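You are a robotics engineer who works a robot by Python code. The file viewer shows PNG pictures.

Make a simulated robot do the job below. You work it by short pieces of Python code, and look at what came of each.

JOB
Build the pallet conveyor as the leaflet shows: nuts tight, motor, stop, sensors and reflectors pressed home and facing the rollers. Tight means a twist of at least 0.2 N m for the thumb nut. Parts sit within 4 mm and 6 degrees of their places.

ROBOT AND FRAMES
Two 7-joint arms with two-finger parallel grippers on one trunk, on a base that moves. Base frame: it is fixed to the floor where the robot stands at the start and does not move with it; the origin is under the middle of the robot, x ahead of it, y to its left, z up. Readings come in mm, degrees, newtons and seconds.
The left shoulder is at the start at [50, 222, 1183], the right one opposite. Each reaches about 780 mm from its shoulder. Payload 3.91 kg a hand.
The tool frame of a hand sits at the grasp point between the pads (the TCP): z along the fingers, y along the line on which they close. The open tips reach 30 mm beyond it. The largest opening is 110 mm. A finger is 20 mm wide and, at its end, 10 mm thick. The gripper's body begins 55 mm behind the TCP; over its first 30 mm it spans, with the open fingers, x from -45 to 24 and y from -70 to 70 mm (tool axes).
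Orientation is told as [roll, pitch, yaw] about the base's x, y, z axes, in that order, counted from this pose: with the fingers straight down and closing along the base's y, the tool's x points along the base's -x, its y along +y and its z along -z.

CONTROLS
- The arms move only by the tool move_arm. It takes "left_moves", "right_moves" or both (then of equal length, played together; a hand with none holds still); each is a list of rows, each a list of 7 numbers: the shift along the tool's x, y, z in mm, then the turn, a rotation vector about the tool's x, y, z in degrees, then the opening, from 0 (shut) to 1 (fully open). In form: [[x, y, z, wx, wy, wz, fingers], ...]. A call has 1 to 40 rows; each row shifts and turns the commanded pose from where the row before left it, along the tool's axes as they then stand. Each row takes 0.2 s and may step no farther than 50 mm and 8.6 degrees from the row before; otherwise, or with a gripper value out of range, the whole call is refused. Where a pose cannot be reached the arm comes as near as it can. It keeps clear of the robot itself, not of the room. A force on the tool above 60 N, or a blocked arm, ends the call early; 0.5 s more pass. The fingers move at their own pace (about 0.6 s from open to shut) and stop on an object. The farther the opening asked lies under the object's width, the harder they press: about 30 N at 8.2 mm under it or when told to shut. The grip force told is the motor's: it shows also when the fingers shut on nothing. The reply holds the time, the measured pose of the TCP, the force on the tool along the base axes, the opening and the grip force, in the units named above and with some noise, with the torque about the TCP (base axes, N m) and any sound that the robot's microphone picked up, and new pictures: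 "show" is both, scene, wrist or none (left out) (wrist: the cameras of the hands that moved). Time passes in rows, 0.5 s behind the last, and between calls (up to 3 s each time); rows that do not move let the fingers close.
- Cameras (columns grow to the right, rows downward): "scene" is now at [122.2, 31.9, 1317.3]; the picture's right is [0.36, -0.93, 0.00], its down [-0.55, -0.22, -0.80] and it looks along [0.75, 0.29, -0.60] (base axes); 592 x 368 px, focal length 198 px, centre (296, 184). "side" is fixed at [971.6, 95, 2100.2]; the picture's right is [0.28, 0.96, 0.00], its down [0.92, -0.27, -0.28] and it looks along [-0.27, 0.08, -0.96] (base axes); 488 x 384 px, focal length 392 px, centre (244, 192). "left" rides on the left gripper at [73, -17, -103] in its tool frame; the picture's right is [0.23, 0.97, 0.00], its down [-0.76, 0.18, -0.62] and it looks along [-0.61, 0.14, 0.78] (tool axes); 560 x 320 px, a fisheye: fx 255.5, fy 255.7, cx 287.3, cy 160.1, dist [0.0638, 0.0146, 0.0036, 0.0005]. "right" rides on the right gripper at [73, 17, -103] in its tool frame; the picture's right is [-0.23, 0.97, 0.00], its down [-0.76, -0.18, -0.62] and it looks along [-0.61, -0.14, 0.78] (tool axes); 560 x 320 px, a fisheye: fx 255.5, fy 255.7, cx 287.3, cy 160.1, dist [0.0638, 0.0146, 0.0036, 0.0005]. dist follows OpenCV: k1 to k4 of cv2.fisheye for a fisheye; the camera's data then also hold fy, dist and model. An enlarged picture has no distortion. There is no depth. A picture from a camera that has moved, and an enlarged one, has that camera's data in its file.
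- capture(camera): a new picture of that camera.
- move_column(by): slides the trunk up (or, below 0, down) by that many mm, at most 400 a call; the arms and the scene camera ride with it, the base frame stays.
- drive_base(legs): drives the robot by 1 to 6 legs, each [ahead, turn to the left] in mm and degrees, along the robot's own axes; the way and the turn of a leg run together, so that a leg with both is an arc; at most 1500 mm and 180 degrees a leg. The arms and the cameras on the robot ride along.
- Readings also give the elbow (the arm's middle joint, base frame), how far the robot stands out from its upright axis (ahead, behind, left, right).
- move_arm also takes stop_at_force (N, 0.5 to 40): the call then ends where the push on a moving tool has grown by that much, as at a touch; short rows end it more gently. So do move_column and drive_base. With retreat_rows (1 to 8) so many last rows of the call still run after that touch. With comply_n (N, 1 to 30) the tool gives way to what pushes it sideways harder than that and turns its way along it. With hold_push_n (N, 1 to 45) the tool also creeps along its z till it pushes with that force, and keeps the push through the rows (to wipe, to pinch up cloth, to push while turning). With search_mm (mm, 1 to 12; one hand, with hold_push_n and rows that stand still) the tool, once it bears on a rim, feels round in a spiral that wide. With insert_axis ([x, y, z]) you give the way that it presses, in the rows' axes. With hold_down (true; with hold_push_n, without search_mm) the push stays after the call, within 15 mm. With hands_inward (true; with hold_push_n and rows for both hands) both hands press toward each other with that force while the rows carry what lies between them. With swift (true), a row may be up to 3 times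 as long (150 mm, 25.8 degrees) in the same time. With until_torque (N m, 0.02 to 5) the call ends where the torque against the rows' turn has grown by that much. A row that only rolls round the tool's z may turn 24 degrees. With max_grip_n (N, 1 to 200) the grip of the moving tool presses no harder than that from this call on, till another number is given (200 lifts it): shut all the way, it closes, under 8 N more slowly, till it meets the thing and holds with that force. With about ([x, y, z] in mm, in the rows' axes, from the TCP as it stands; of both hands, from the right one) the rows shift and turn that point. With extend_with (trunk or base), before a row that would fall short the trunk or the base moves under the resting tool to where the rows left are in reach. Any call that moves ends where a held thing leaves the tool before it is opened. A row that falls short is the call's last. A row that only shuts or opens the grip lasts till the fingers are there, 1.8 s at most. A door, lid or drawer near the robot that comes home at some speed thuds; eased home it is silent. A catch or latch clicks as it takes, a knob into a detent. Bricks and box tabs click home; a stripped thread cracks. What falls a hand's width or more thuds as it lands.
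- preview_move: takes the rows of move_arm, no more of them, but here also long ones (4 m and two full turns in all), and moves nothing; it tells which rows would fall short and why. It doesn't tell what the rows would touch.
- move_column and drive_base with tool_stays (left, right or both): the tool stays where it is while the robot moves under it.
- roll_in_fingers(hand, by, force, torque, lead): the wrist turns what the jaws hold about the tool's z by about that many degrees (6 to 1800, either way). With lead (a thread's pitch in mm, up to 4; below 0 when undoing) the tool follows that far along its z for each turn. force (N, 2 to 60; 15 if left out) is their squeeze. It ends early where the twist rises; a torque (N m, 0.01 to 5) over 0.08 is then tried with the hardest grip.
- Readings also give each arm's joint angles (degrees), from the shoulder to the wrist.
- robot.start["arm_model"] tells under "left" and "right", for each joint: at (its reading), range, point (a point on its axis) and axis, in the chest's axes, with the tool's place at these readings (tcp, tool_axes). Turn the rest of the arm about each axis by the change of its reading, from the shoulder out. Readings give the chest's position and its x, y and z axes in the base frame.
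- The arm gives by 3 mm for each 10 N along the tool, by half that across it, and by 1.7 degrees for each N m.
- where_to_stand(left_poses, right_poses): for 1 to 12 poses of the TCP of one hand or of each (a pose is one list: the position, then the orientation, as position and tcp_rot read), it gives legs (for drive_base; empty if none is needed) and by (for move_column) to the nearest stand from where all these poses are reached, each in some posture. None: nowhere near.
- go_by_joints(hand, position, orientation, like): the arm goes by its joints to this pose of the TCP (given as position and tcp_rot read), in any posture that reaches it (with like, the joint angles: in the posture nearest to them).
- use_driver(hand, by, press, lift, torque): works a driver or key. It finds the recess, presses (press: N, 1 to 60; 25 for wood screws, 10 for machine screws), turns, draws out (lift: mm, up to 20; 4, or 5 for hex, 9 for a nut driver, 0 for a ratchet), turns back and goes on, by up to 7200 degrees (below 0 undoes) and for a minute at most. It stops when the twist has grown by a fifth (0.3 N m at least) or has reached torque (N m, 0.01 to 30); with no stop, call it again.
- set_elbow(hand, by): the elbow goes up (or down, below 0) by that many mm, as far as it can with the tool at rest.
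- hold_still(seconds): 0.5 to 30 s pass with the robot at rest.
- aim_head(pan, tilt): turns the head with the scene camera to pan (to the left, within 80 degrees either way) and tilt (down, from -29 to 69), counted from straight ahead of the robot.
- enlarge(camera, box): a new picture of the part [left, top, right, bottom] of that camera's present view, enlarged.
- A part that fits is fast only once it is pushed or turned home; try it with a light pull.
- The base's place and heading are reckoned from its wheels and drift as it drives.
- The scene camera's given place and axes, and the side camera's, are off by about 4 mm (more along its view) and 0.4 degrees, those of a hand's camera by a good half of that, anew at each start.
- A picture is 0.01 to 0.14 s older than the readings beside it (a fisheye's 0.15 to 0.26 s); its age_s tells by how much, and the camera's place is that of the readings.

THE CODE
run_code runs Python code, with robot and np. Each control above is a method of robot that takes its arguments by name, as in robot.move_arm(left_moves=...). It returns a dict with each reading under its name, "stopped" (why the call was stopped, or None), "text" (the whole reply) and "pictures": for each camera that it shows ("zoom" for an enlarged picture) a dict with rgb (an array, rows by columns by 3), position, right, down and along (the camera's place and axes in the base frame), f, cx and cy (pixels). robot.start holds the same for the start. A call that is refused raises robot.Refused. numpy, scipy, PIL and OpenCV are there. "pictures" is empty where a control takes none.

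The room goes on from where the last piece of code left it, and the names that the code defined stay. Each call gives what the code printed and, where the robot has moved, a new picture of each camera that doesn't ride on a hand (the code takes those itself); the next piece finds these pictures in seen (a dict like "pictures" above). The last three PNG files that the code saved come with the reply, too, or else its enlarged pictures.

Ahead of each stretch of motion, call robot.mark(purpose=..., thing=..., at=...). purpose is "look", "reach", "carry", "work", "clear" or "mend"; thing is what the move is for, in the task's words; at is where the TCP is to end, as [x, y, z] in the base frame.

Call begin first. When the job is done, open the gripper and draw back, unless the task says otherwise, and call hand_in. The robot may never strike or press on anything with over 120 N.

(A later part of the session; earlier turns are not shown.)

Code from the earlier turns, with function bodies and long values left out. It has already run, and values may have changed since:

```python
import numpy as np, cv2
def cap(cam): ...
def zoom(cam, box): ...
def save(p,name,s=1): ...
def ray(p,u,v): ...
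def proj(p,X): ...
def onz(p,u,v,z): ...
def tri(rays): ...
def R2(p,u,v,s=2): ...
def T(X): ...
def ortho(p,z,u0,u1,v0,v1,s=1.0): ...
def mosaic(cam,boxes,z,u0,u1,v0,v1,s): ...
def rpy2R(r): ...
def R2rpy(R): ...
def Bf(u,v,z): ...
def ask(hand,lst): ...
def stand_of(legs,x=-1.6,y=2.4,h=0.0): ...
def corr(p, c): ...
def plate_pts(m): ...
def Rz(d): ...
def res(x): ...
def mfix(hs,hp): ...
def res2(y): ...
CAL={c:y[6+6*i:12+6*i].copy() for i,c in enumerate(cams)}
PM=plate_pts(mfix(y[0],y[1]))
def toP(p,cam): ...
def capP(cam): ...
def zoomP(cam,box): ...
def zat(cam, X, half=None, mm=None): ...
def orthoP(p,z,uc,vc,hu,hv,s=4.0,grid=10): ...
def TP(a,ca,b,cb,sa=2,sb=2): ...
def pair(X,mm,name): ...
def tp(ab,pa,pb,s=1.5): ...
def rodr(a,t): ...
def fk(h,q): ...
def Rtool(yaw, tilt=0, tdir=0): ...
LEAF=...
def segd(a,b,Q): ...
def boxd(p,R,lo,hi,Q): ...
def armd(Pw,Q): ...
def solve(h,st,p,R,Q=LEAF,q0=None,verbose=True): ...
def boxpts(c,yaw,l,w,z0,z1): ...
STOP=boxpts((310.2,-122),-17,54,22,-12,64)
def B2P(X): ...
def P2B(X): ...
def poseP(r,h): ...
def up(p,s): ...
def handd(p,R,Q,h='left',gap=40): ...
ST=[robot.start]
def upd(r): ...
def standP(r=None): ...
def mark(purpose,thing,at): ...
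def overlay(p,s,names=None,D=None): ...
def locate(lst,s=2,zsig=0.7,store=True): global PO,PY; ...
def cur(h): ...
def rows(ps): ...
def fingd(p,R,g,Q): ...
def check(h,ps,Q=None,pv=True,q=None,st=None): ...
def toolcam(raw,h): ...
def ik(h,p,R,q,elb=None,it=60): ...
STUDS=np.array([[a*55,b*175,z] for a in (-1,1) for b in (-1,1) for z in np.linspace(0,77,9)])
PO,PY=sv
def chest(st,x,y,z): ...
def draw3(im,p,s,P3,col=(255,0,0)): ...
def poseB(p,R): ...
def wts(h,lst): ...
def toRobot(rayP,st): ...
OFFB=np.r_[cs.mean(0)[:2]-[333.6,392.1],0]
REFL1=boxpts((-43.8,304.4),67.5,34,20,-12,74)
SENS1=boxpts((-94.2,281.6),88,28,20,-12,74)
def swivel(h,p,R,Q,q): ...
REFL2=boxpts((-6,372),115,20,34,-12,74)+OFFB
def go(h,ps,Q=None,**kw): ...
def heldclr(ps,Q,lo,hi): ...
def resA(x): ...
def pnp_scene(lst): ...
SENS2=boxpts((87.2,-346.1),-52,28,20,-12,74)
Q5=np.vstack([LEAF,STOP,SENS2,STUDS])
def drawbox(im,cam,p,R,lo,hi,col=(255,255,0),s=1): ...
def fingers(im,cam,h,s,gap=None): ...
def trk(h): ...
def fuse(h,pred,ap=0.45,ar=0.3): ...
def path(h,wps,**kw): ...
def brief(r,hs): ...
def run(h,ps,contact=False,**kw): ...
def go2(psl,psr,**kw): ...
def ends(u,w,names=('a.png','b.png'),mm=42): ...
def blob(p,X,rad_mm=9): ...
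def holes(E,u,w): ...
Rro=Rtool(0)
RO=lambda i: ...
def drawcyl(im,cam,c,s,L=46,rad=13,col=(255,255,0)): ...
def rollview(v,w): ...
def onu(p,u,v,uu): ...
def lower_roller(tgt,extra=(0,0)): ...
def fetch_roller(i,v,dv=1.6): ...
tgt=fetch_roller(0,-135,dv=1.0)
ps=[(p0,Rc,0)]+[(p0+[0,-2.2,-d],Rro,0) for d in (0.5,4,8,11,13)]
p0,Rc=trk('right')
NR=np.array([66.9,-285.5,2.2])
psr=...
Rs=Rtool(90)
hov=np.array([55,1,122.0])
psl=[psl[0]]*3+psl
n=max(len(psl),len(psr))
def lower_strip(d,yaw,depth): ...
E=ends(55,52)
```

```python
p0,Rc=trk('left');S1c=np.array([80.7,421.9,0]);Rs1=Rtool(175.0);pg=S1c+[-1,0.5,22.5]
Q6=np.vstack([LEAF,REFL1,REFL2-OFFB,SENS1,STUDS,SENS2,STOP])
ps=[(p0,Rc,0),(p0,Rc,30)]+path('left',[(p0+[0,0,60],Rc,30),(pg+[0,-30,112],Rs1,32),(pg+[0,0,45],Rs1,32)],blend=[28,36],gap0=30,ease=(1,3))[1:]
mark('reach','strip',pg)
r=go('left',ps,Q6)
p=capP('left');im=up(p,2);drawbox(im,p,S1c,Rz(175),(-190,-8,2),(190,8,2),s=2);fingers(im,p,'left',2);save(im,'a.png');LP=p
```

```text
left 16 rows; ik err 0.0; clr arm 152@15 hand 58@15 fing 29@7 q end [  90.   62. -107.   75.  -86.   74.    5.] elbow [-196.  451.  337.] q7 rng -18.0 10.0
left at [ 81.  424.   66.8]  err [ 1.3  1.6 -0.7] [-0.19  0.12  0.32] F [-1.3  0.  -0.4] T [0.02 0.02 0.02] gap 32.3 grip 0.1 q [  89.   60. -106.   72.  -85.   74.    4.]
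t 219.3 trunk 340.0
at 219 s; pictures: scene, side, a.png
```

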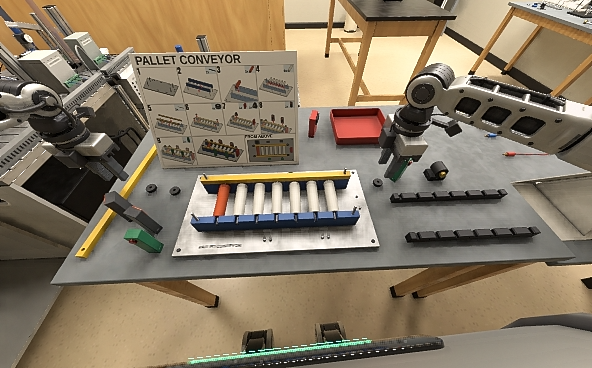

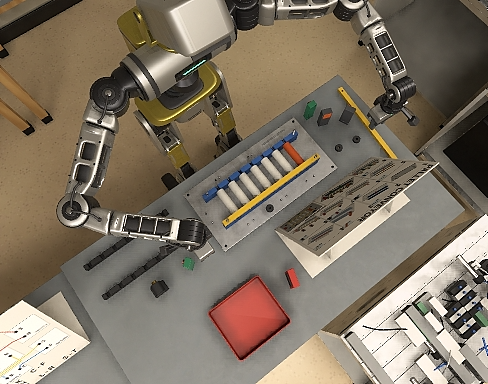

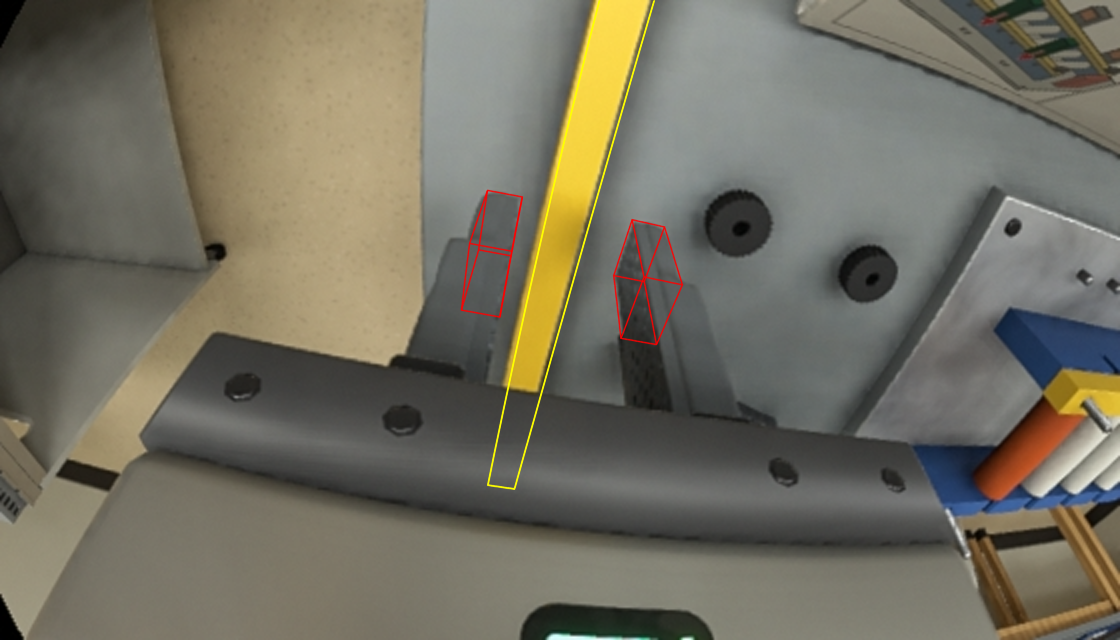

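```python
pg=S1c+[-1,1.2,22.5]
ps=path('left',[(pg,Rs1,32)],vmax=22,ease=(1,2))
r=go('left',ps+[(pg,Rs1,0)])
assert 13<r['left_finger_gap']<18
pg,Rg=trk('left');hov=np.array([-57,0.5,121.0])
ps=path('left',[(pg+[-5,0,118],Rg,0),([-30,360,145],Rtool(162),0),([-58,170,145],Rtool(108),0),(hov+[0,10,22],Rs,0),(hov,Rs,0)],blend=[25,70,60,15],vmax=40,ease=(3,4))
hc=heldclr(ps,Q6,(-195,-8,20),(195,8,36));print(hc);assert min(hc[:-2])>12
mark('carry','strip',[-55,0,80])
r=go('left',ps,Q6)
E=ends(-55,92);H=holes(E,-55,100)
```

```text
left at [ 80.3 423.2  21.5]  err [ 0.6  0.1 -1. ] [-0.2   0.02 -0.18] F [-0.1 -0.8 -0.6] T [-0.01 -0.02  0.02] gap 15.6 grip 30.1 q [  84.   58. -106.   69.  -85.   69.    3.]
t 221.0 trunk 340.0
[33, 34, 33, 33, 34, 17, 13, 34, 35, 35, 32, 35, 35, 32, 32, 32, 31, 30, 27, 15, 8]
left 20 rows; ik err 0.0; clr arm 120@0 hand 35@0 fing 38@12 q end [  95.   20. -100.  116.  -90.   80.    3.] elbow [-60. 285. 360.] q7 rng 1.0 10.0
left at [-59.9  -1.2 121.7]  err [-2.9 -1.7  0.7] [0.3  0.   0.32] F [-0.7 -0.3 -0.9] T [ 0.02 -0.01  0.01] gap 15.6 grip 29.3 q [  95.   19. -100.  115.  -89.   80.    3.]
t 225.5 trunk 338.0
 px [407.95 255.22] [1248.82  240.13]
hole [-58.29 174.81 101.74] 0.09
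 px [468.45 255.72] [1235.42  256.1 ]
hole [ -57.93 -175.49  101.14] 0.0
at 225 s; pictures: scene, side, a.png, b.png
```

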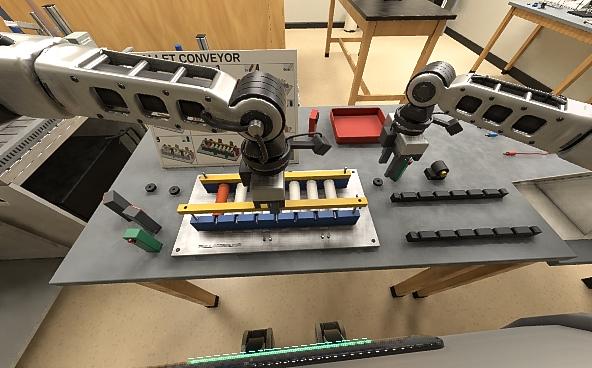

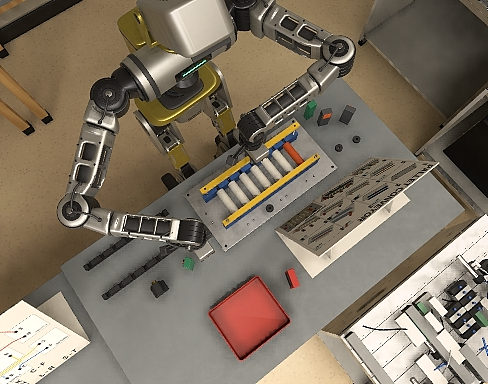

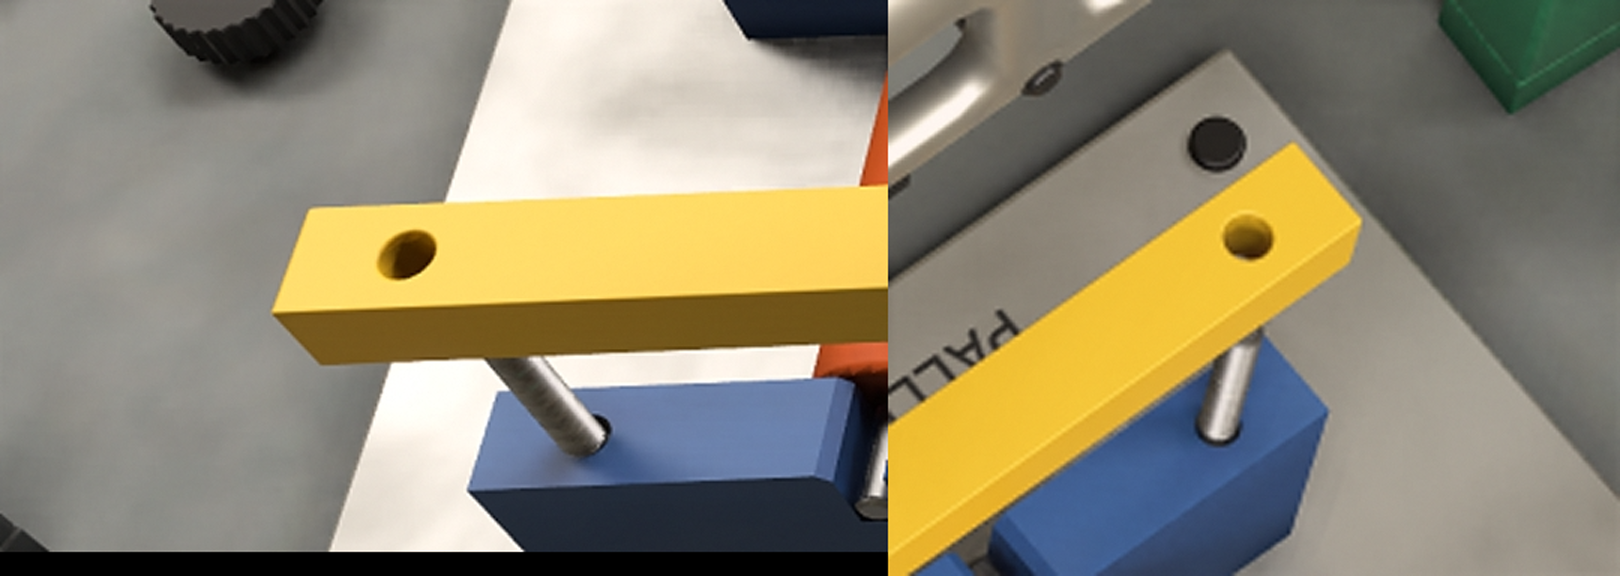

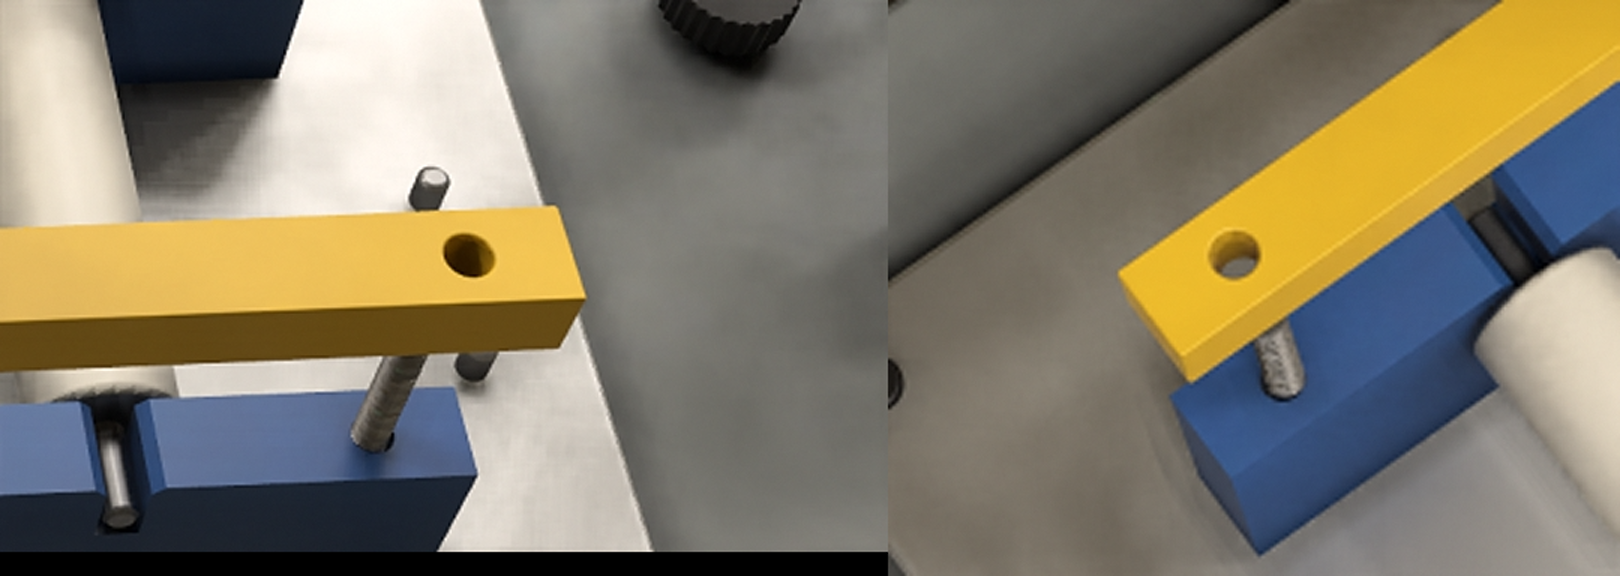

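```python
r=lower_strip((2.9,0.4),-0.05,42.0)
E=ends(-55,52)
```

```text
left at [-53.7   0.4  95.3]  err [ 1.7  0.2 18.5] [-0.49 -0.    0.38] F [0.6 1.1 0.8] T [ 0.01 -0.02  0.03] gap 15.6 grip 29.4 q [  92.   20. -102.  114.  -93.   78.    2.]
t 227.8 trunk 338.0 stopped in row 9 (left hand): the force on the tool changed by as much as was asked; the commanded pose now lies on the row's line, as far along as the tool got
at 228 s; pictures: scene, side, a.png, b.png
```

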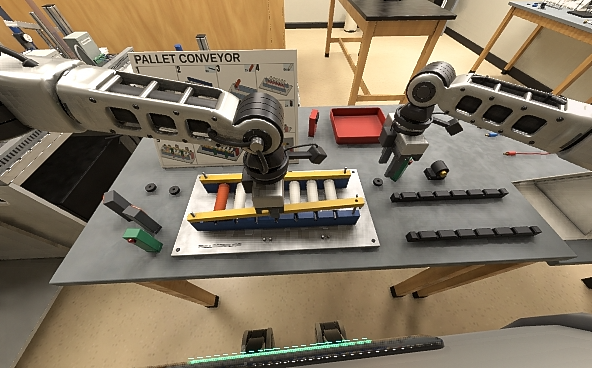

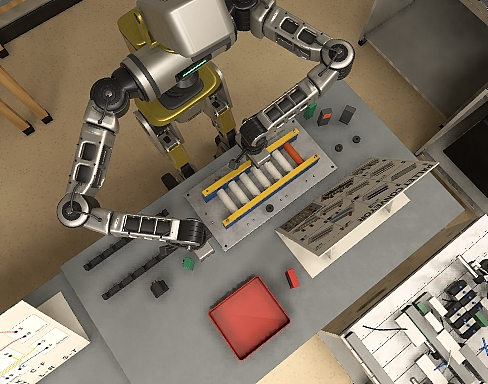

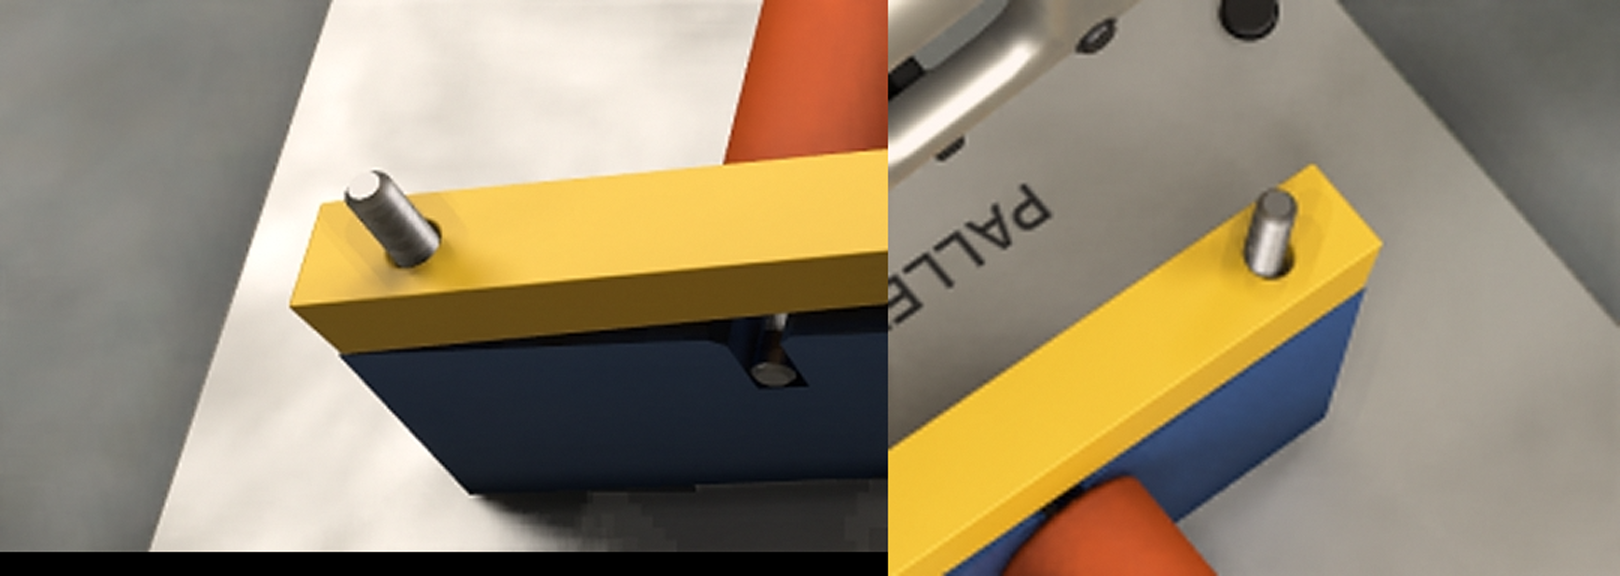

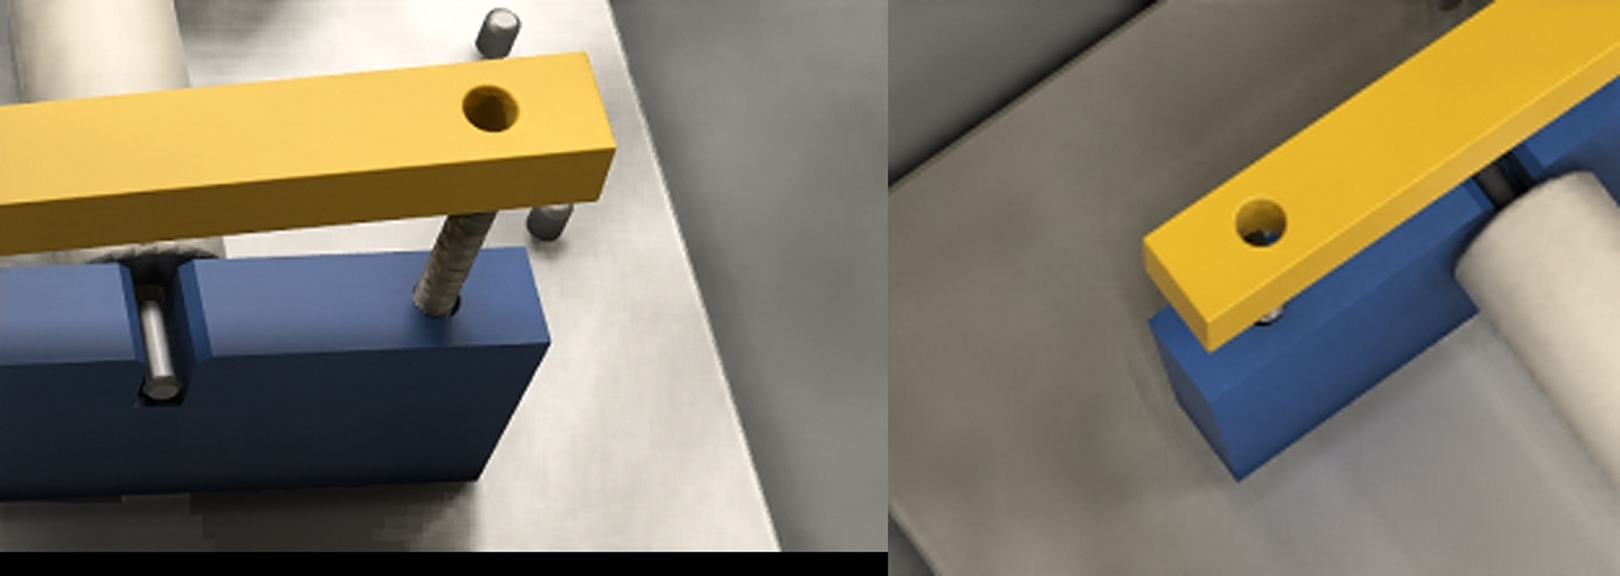

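```python
a,b=E[1];X,e=tri([ray(a,*blob(a,[-52,-174,91])),ray(b,*blob(b,[-52,-174,91]))]);print('right hole top',X,e)
print('left corner',tp(E[0],(320,204),(1383,243)),tp(E[0],(290,306),(1312,165)))
print('right corners',tp(E[1],(585,52),(1207,322)),tp(E[1],(616,148),(1143,240)))
print('stud at rail',onz(a,437/1.5,299/1.5,45),'left stud top',tp(E[0],(364,184),(1276,200)))
```

```text
right hole top [ -51.7  -172.8    90.74] [0.025468595847806218, 0.025468595847794814]
left corner (array([-46.92, 190.83,  58.62]), 0.0) (array([-62.42, 190.27,  58.97]), 0.0)
right corners (array([ -44.12, -187.41,   92.16]), 0.1) (array([ -59.49, -187.69,   92.1 ]), 0.1)
stud at rail [ -55.27 -175.31   45.  ] left stud top (array([-55.52, 174.91,  77.91]), 0.2)
at 228 s; pictures: none, as the robot has not moved
```

```python
p0,Rc=trk('left');Rn_=Rz(-0.5)@Rc
mark('mend','strip',p0+[-2,0,-16])
p1=p0+[-2.0,-0.5,0.3]
r=run('left',[(p0,Rc,0),(p0+[-1,-0.25,0.3],Rz(-0.25)@Rc,0),(p1,Rn_,0)],contact=True)
E1=pair([-55,-175,75],42,'b.png');a,b=E1
X,e=tri([ray(a,*blob(a,[-54,-173,91])),ray(b,*blob(b,[-54,-173,91]))]);print('right hole top',X,e)
```

```text
left at [-54.7  -0.1  96.3]  err [1.  0.1 0.7] [0.26 0.1  0.16] F [-0.7  1.3 -2.5] T [-0.12  0.01  0.05] gap 15.6 grip 29.7 q [  92.   19. -102.  114.  -93.   78.    2.]
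t 228.3 trunk 338.0
right hole top [ -54.57 -173.35   89.56] [0.0060777455462125715, 0.006077745546241356]
at 228 s; pictures: scene, side, b.png
```

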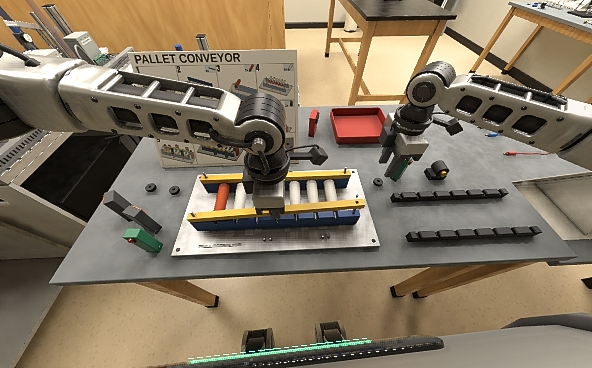

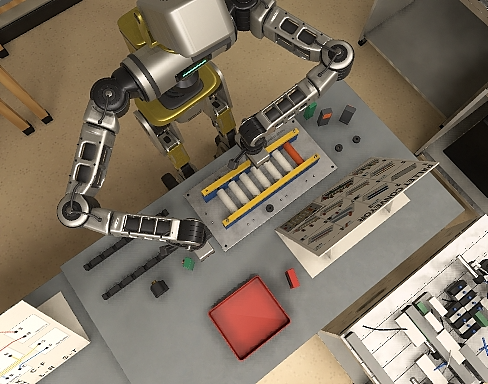

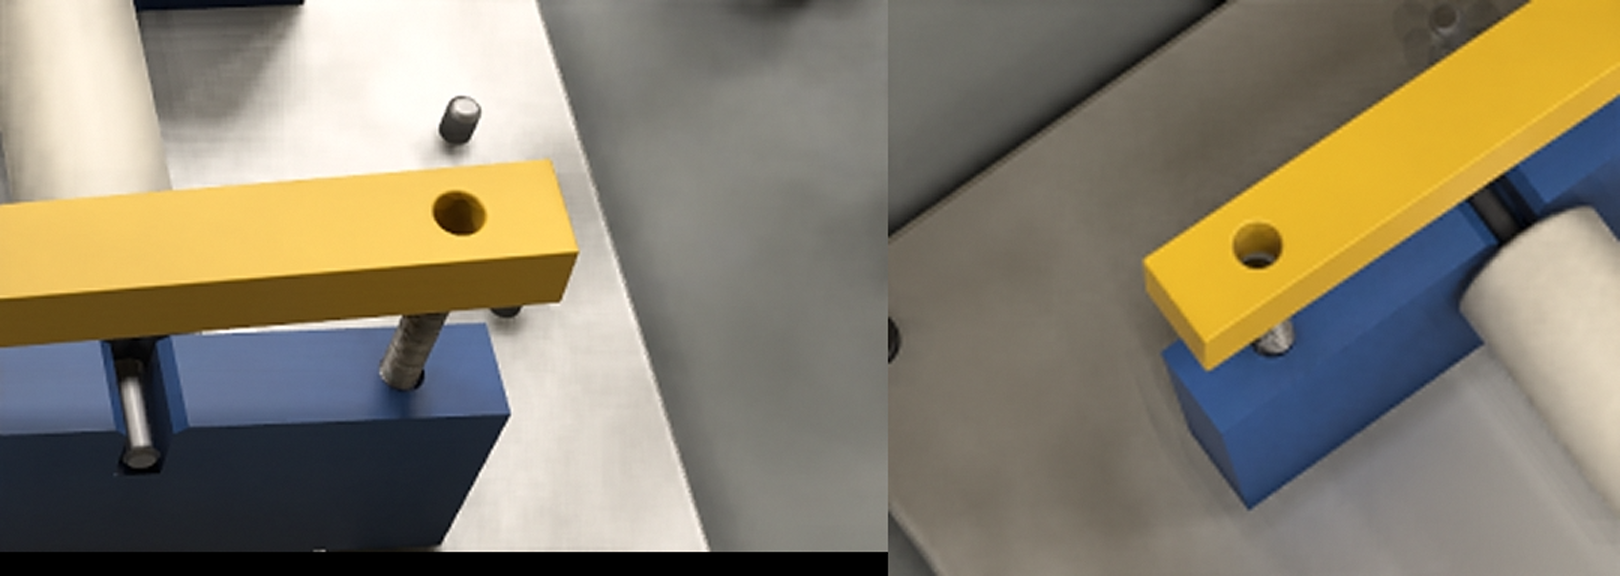

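```python
p0,Rc=trk('left')
ps=[(p0,Rc,0)]+[(p0+[0,-0.4,-d],Rc,0) for d in (2,5,8,11,14,16,18)]
mark('work','strip',p0+[0,0,-17])
r=run('left',ps,stop_at_force=9,contact=True)
E=ends(-55,52)
```

```text
left at [-55.4  -0.7  78.6]  err [ 0.3 -0.1  1. ] [1.06 0.09 0.06] F [0.1 0.7 1.7] T [0.44 0.03 0.02] gap 15.6 grip 30.5 q [  91.   18. -104.  112.  -95.   78.    2.]
t 230.0 trunk 338.0
at 230 s; pictures: scene, side, a.png, b.png
```

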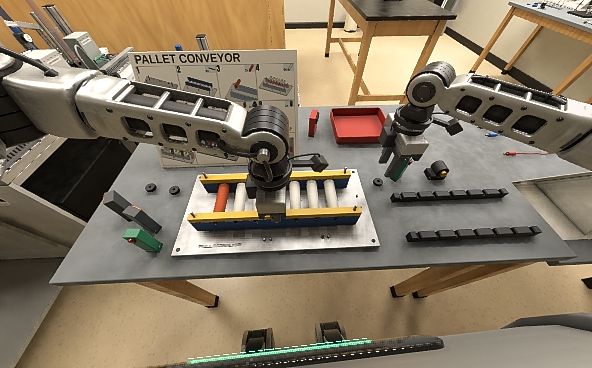

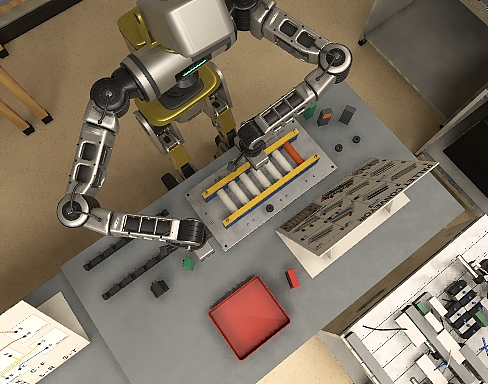

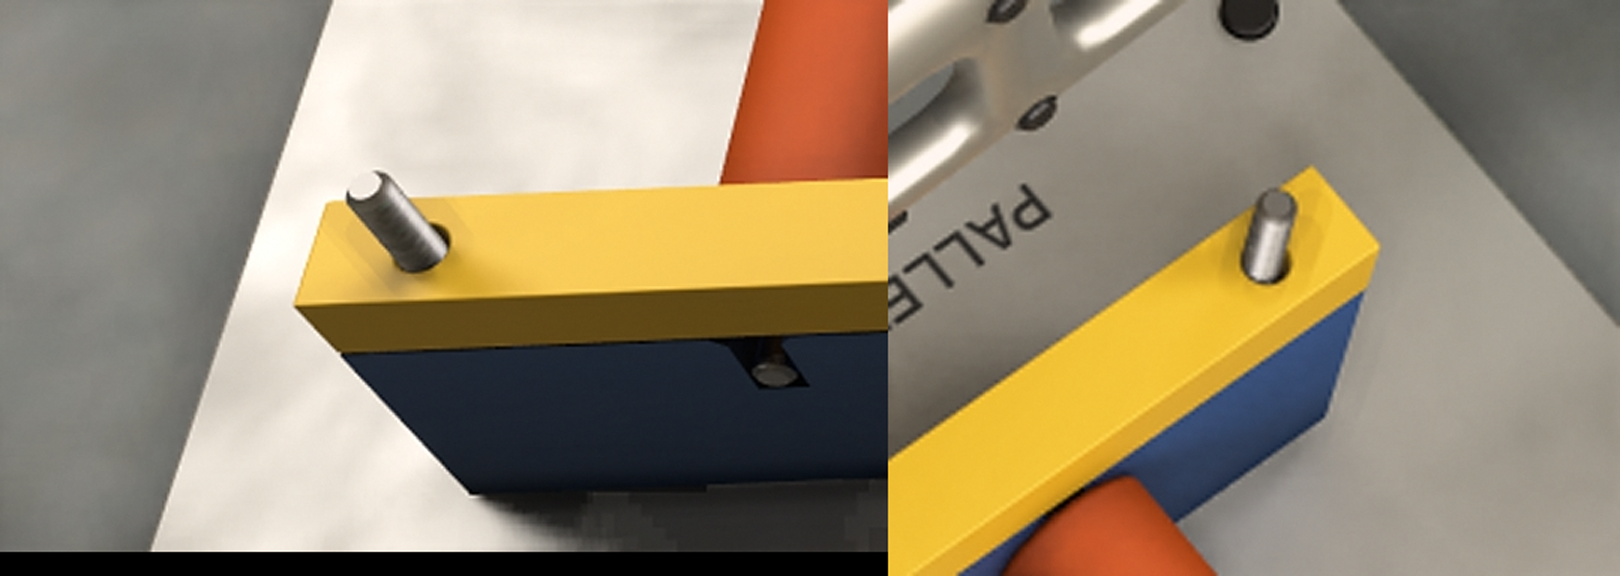

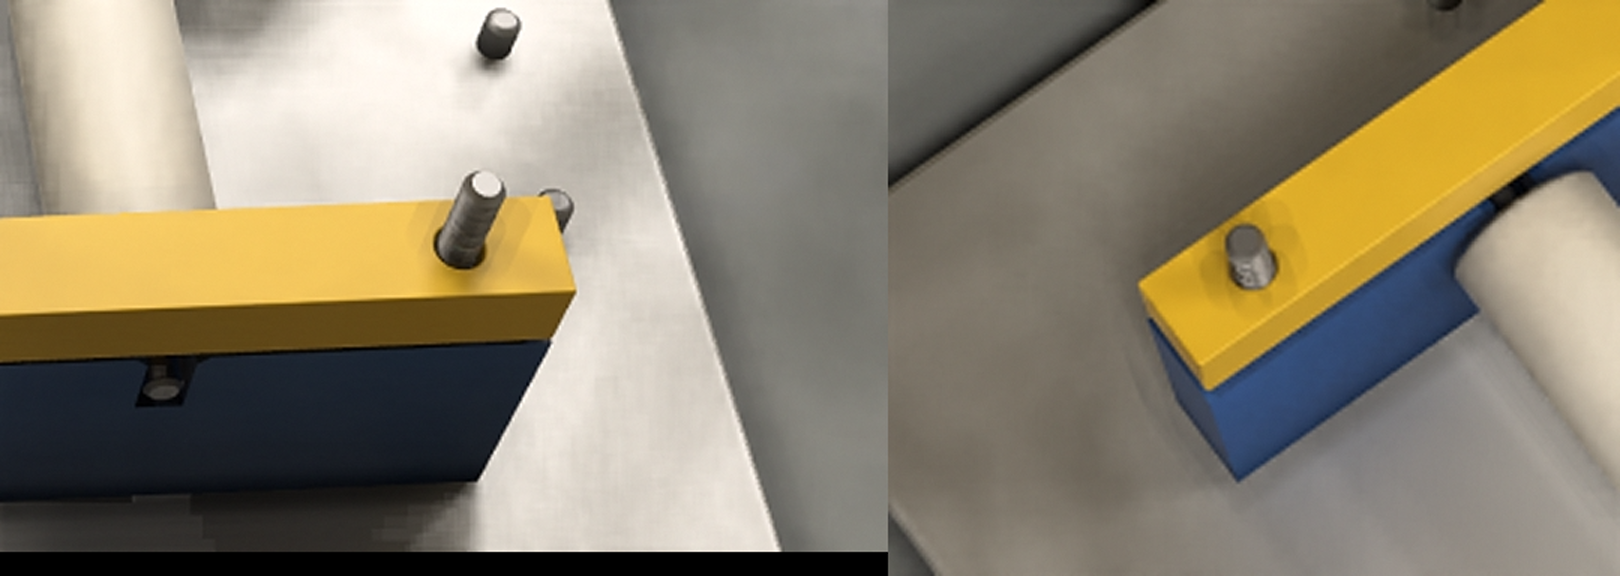

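```python
p0,Rc=trk('left');NL1=PM['nutL1'];Rl=Rtool(175)
ps=[(p0,Rc,0),(p0,Rc,30)]+path('left',[(p0+[0,0,62],Rc,32),(NL1+[-20,-30,125],Rtool(165),38),(NL1+[-1,1,70],Rl,38)],blend=[28,36],gap0=30,ease=(1,3))[1:]
mark('reach','thumb nut',NL1+[0,0,21])
r=go('left',ps,Q6)
def nutview(h,X,name):
    z=zat(h,np.array(X)+[0,0,8],mm=42);im=up(z,1.3);fingers(im,z,h,1.3)
    t=np.linspace(0,2*np.pi,50)
    for rr in (13,4):
        q=proj(z,np.array(X)+np.stack([rr*np.cos(t),rr*np.sin(t),0*t],1))*1.3;cv2.polylines(im,[np.round((q-.5)*8).astype(np.int32)],False,(255,255,0),1,cv2.LINE_AA,3)
    if name: save(im,name)
    return z
zr=nutview('right',NR,'a.png');zl=nutview('left',NL1,'b.png')
```

```text
left 15 rows; ik err 0.0; clr arm 159@14 hand 65@14 fing 32@8 q end [  91.   57. -106.   95.  -91.   75.   31.] elbow [-172.  436.  336.] q7 rng 3.0 31.0
left at [ 61.  286.8  73.9]  err [-2.8  0.3  1.6] [ 0.09 -0.11 -0.18] F [-0.4 -0.2 -0.4] T [-0.02  0.01  0.03] gap 37.2 grip 0.0 q [  91.   56. -105.   94.  -91.   76.   31.]
t 233.7 trunk 339.0
at 234 s; pictures: scene, side, a.png, b.png
```

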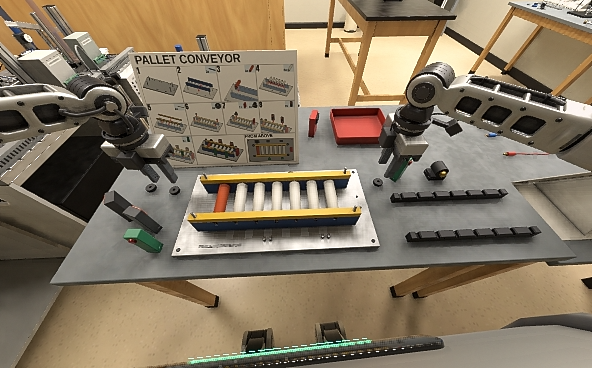

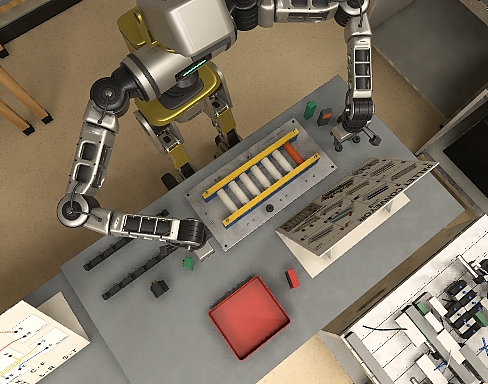

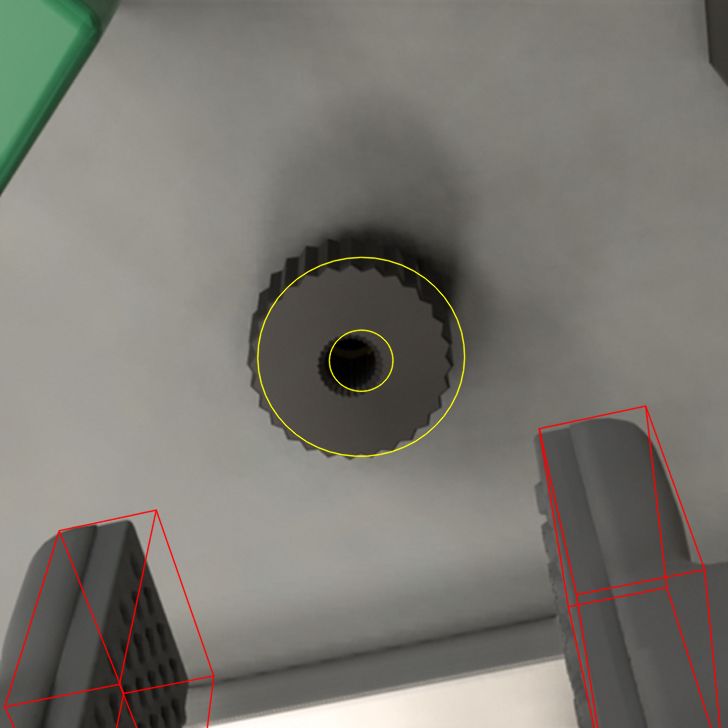

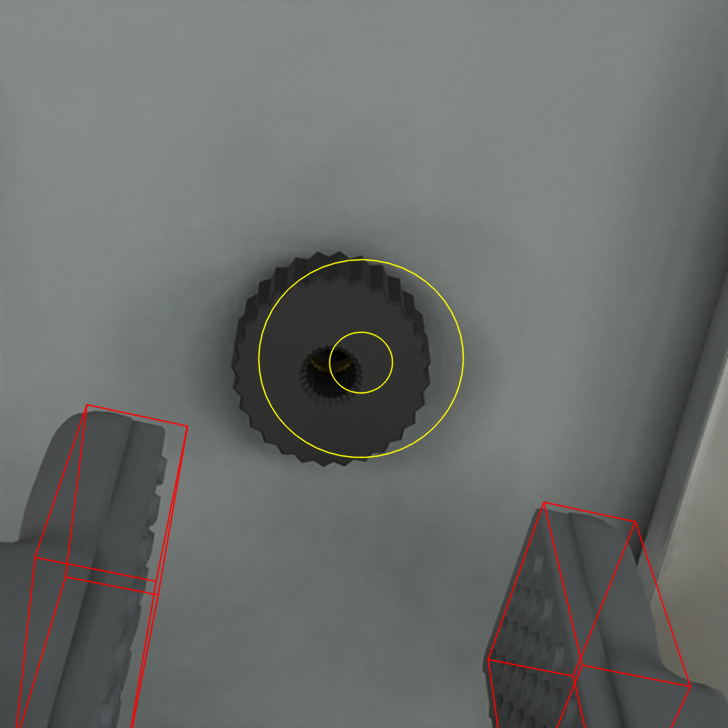

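```python
CT={'right':(np.array([73.,17,-103]),np.array([[-0.2271,0.9739,0],[-0.7614,-0.1776,-0.6235],[-0.6072,-0.1416,0.7818]]).T),
    'left':(np.array([73.,-17,-103]),np.array([[0.2271,0.9739,0],[-0.7614,0.1776,-0.6235],[-0.6072,0.1416,0.7818]]).T)}
for h in CT:
    U_,_,Vt=np.linalg.svd(CT[h][1]);CT[h]=(CT[h][0],U_@Vt)
def campose(raw,h):
    A=np.stack([raw['right'],raw['down'],raw['along']],1);U_,_,Vt=np.linalg.svd(A);R=U_@Vt@CT[h][1].T
    return B2P(raw['position']-R@CT[h][0]),Rz(PY).T@R
def toT(raw,h):
    return corr(dict(raw,position=CT[h][0],right=CT[h][1][:,0],down=CT[h][1][:,1],along=CT[h][1][:,2]),CAL[h])
for h,z in (('right',zr),('left',zl)):
    p,R=campose(z['raw'],h);pm_,Rm_=cur(h)
    print(h,p,pm_,trk(h)[0],R2rpy(R),R2rpy(Rm_),R2rpy(trk(h)[1]))
Tr=toT(zr['raw'],'right');Tl=toT(zl['raw'],'left')
print('right tips',onz(Tr,131/1.3,520/1.3,30),onz(Tr,536/1.3,435/1.3,30),ST[0]['right_finger_gap'])
print('left tips',onz(Tl,165/1.3,427/1.3,30),onz(Tl,536/1.3,508/1.3,30),ST[0]['left_finger_gap'])
for h,T_,px in (('right',Tr,(350,366)),('left',Tl,(331,375))):
    print(h,'nut in tool',onz(T_,px[0]/1.3,px[1]/1.3,cur(h)[0][2]-2.2))
```

```text
right [  66.9  -285.13   81.52] [  66.56 -285.72   82.15] [  66.75 -285.05   81.17] [-0.02 -0.13 89.97] [ 0.   -0.1  89.92] [-0.   -0.03 89.98]
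left [ 61.38 287.15  72.06] [ 61.03 286.82  73.85] [ 62.59 286.65  73.  ] [ -0.17   0.03 174.87] [ -0.1    0.1  174.82] [ -0.03   0.03 174.95]
right tips [  9.84 -21.4   30.  ] [ 9.71 18.83 30.  ] 37.7
left tips [  8.29 -20.4   30.  ] [ 8.01 18.9  30.  ] 37.2
right nut in tool [-0.01 -1.55 79.95]
left nut in tool [ 0.4  -1.69 71.65]
at 234 s; pictures: none, as the robot has not moved
```

```python
print(onz(Tr,188/1.3,680/1.3,30),onz(Tl,484/1.3,668/1.3,30))
xr=(9.84+onz(Tr,188/1.3,680/1.3,30)[0])/2;xl=(8.01+onz(Tl,484/1.3,668/1.3,30)[0])/2;print(xr,xl)
```

```text
[ -9.65 -21.49  30.  ] [-12.65  19.33  30.  ]
0.09287553542231386 -2.3199657521431716
at 234 s; pictures: none, as the robot has not moved
```

```python
CAL['right'][:3]+=CT['right'][1].T@[-0.1,1.3,0];CAL['left'][:3]+=CT['left'][1].T@[2.0,0.75,0]
Tr=toT(zr['raw'],'right');Tl=toT(zl['raw'],'left')
pp={}
for h,T_,px,z in (('right',Tr,(350,366),zr),('left',Tl,(331,375),zl)):
    m,Rm_=campose(z['raw'],h);m=(m+cur(h)[0]-[0,0,1])/2
    n=onz(T_,px[0]/1.3,px[1]/1.3,m[2]-2.2);X=m+Rm_@n;print(h,n,X)
    p0,Rc=trk(h);tgt=np.array([X[0],X[1],23.0])
    pp[h]=path(h,[(tgt+[0,0,22],Rc,38),(tgt,Rc,38)],blend=10,vmax=24,ease=(1,2))
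mark('reach','thumb nut',pp['right'][-1][0])
r=go2(pp['left'],pp['right'])
zr=nutview('right',NR,'a.png');zl=nutview('left',NL1,'b.png')
```

```text
right [ 0.22 -0.17 79.14] [  66.93 -285.47    2.2 ]
left [ 2.97 -1.06 70.26] [ 64.32 287.98   2.21]
left at [ 63.3 288.4  24. ]  err [-1.   0.5  1. ] [ 0.07  0.02 -0.22] F [-0.4  0.2 -0.8] T [ 0.02 -0.01 -0.01] gap 37.2 grip 0.0 q [  85.   53. -106.   90.  -93.   70.   30.]
right at [  66.6 -285.2   25.4]  err [-0.3  0.3  2.4] [ 0.07  0.1  -0.05] F [-0.2 -0.5 -0.7] T [ 0.01 -0.01  0.  ] gap 37.7 grip 0.1 q [ 62.  54. -76.  97.  73. -83. -45.]
t 234.9 trunk 339.0
at 235 s; pictures: scene, side, a.png, b.png
```

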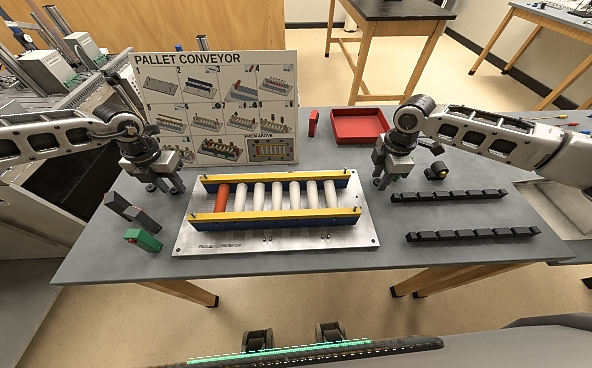

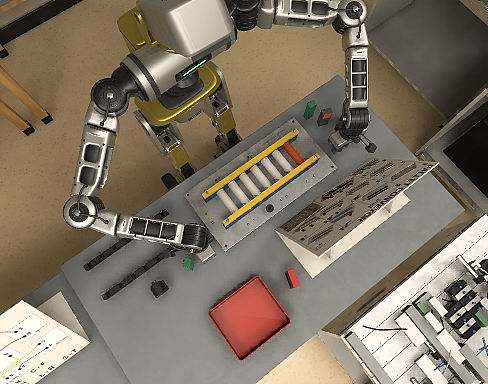

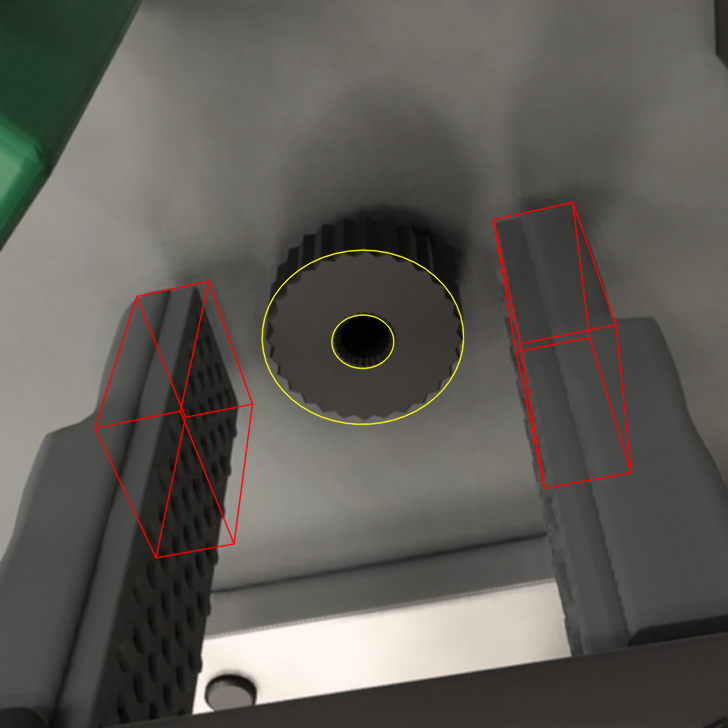

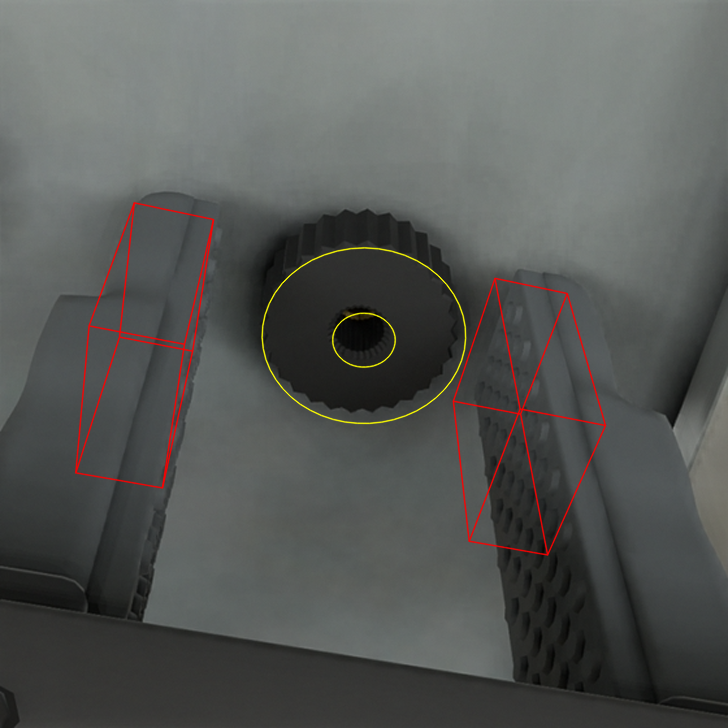

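```python
Tr=toT(zr['raw'],'right');Tl=toT(zl['raw'],'left')
print('right tips',onz(Tr,197/1.3,287/1.3,30),onz(Tr,496/1.3,221/1.3,30),onz(Tr,238/1.3,402/1.3,30))
print('left tips',onz(Tl,221/1.3,203/1.3,30),onz(Tl,517/1.3,270/1.3,30),onz(Tl,478/1.3,392/1.3,30))
for h,T_,px,l,r_ in (('right',Tr,(364,340),(268,333),(461,333)),('left',Tl,(361,333),(266,322),(458,328))):
    for zz in (21,23,25):
        print(h,onz(T_,px[0]/1.3,px[1]/1.3,zz),np.linalg.norm(onz(T_,l[0]/1.3,l[1]/1.3,zz)-onz(T_,r_[0]/1.3,r_[1]/1.3,zz)).round(2))
for h,z in (('right',zr),('left',zl)):
    p,R=campose(z['raw'],h);pm_,Rm_=cur(h)
    print(h,p,pm_,trk(h)[0],R2rpy(R),R2rpy(Rm_))
```

```text
right tips [  9.56 -20.    30.  ] [ 9.88 20.15 30.  ] [ -9.32 -20.07  30.  ]
left tips [ 10.43 -19.58  30.  ] [ 9.82 19.83 30.  ] [-9.87 20.34 30.  ]
right [ 1.85  0.98 21.  ] 24.64
right [ 0.68  0.72 23.  ] 25.03
right [-0.49  0.46 25.  ] 25.43
left [ 1.12  0.72 21.  ] 24.44
left [-0.04  0.98 23.  ] 24.83
left [-1.21  1.25 25.  ] 25.22
right [  67.59 -284.46   24.01] [  66.58 -285.18   25.35] [  66.77 -285.34   24.06] [ 0.08 -0.14 89.79] [ 0.1  -0.1  89.92]
left [ 64.59 286.77  22.78] [ 63.28 288.45  23.95] [ 63.85 288.19  23.43] [ -0.12  -0.05 174.71] [ -0.1    0.   174.72]
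at 235 s; pictures: none, as the robot has not moved
```

```python
pp={}
for h,dx,dz in (('right',0.8,1.2),('left',0.7,0.5)):
    p0,Rc=trk(h);p1=p0+Rc@[dx,0,dz];pp[h]=[(p0,Rc,38),(p1,Rc,38),(p1,Rc,0),(p1,Rc,0),(p1,Rc,0)]
r=go2(pp['left'],pp['right'])
assert 22<r['left_finger_gap']<27 and 22<r['right_finger_gap']<27
NOFF={h:cur(h)[0][2]+12 for h in pp};print(NOFF)
for h,v in (('right',-175),('left',175)):
    p0,Rc=trk(h);hov=np.array([55+(0 if h=='right' else -1.5),v+0.8,76.4+NOFF[h]+7])
    pp[h]=path(h,[(p0+[0,0,110],Rc,0),(hov+[0,0,14],Rc,0),(hov,Rc,0)],blend=[35,10],vmax=36,ease=(2,3))
    print(heldclr(pp[h],Q6,(-13,-13,20),(13,13,36)))
mark('carry','thumb nut',pp['right'][-1][0])
r=go2(pp['left'],pp['right'])
def studview(h,S,name):
    z=zat(h,np.array(S)+[0,0,8],mm=40);s_=zat('scene',np.array(S)+[0,0,8],mm=32)
    im=np.zeros((560,560+592,3),np.uint8);im[:,:560]=z['rgb'];im[:368,560:]=s_['rgb']
    save(im,name,1.3);return z,s_
SV={'right':studview('right',[55,-175,76.4],'a.png'),'left':studview('left',[55,175,76.4],'b.png')}
```

```text
left at [ 65.7 287.5  22.8]  err [ 1.1 -0.6 -0.2] [ 0.05  0.02 -0.16] F [ 0.3 -0.3  0.6] T [-0.02 -0.01  0.02] gap 24.9 grip 30.0 q [  85.   53. -106.   89.  -93.   70.   30.]
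right at [  66.9 -287.2   24. ]  err [ 0.1 -1.   1.1] [ 0.05 -0.03 -0.04] F [ 0.1 -0.2  1.2] T [-0.01  0.03  0.01] gap 25.0 grip 30.2 q [ 62.  54. -76.  97.  73. -83. -45.]
t 235.9 trunk 339.0
{'right': np.float64(35.95084819261592), 'left': np.float64(34.75084819261588)}
[30, 30, 30, 30, 40, 63, 33, 20, 15, 6]
[79, 79, 79, 79, 84, 65, 34, 19, 14, 5]
left at [ 54.6 174.4 117.3]  err [ 1.1 -1.4 -0.9] [ 0.04  0.01 -0.11] F [ 0.   0.1 -0.3] T [-0.03 -0.02  0.02] gap 24.9 grip 30.1 q [  96.   44. -103.  100.  -87.   81.   48.]
right at [  51.3 -174.5  115.1]  err [-3.7 -0.3 -4.3] [ 0.03  0.08 -0.03] F [-0.7 -0.4 -0.8] T [0.03 0.02 0.02] gap 25.0 grip 30.2 q [ 73.  41. -74. 104.  79. -97. -26.]
t 238.1 trunk 335.0
at 238 s; pictures: scene, side, a.png, b.png
```

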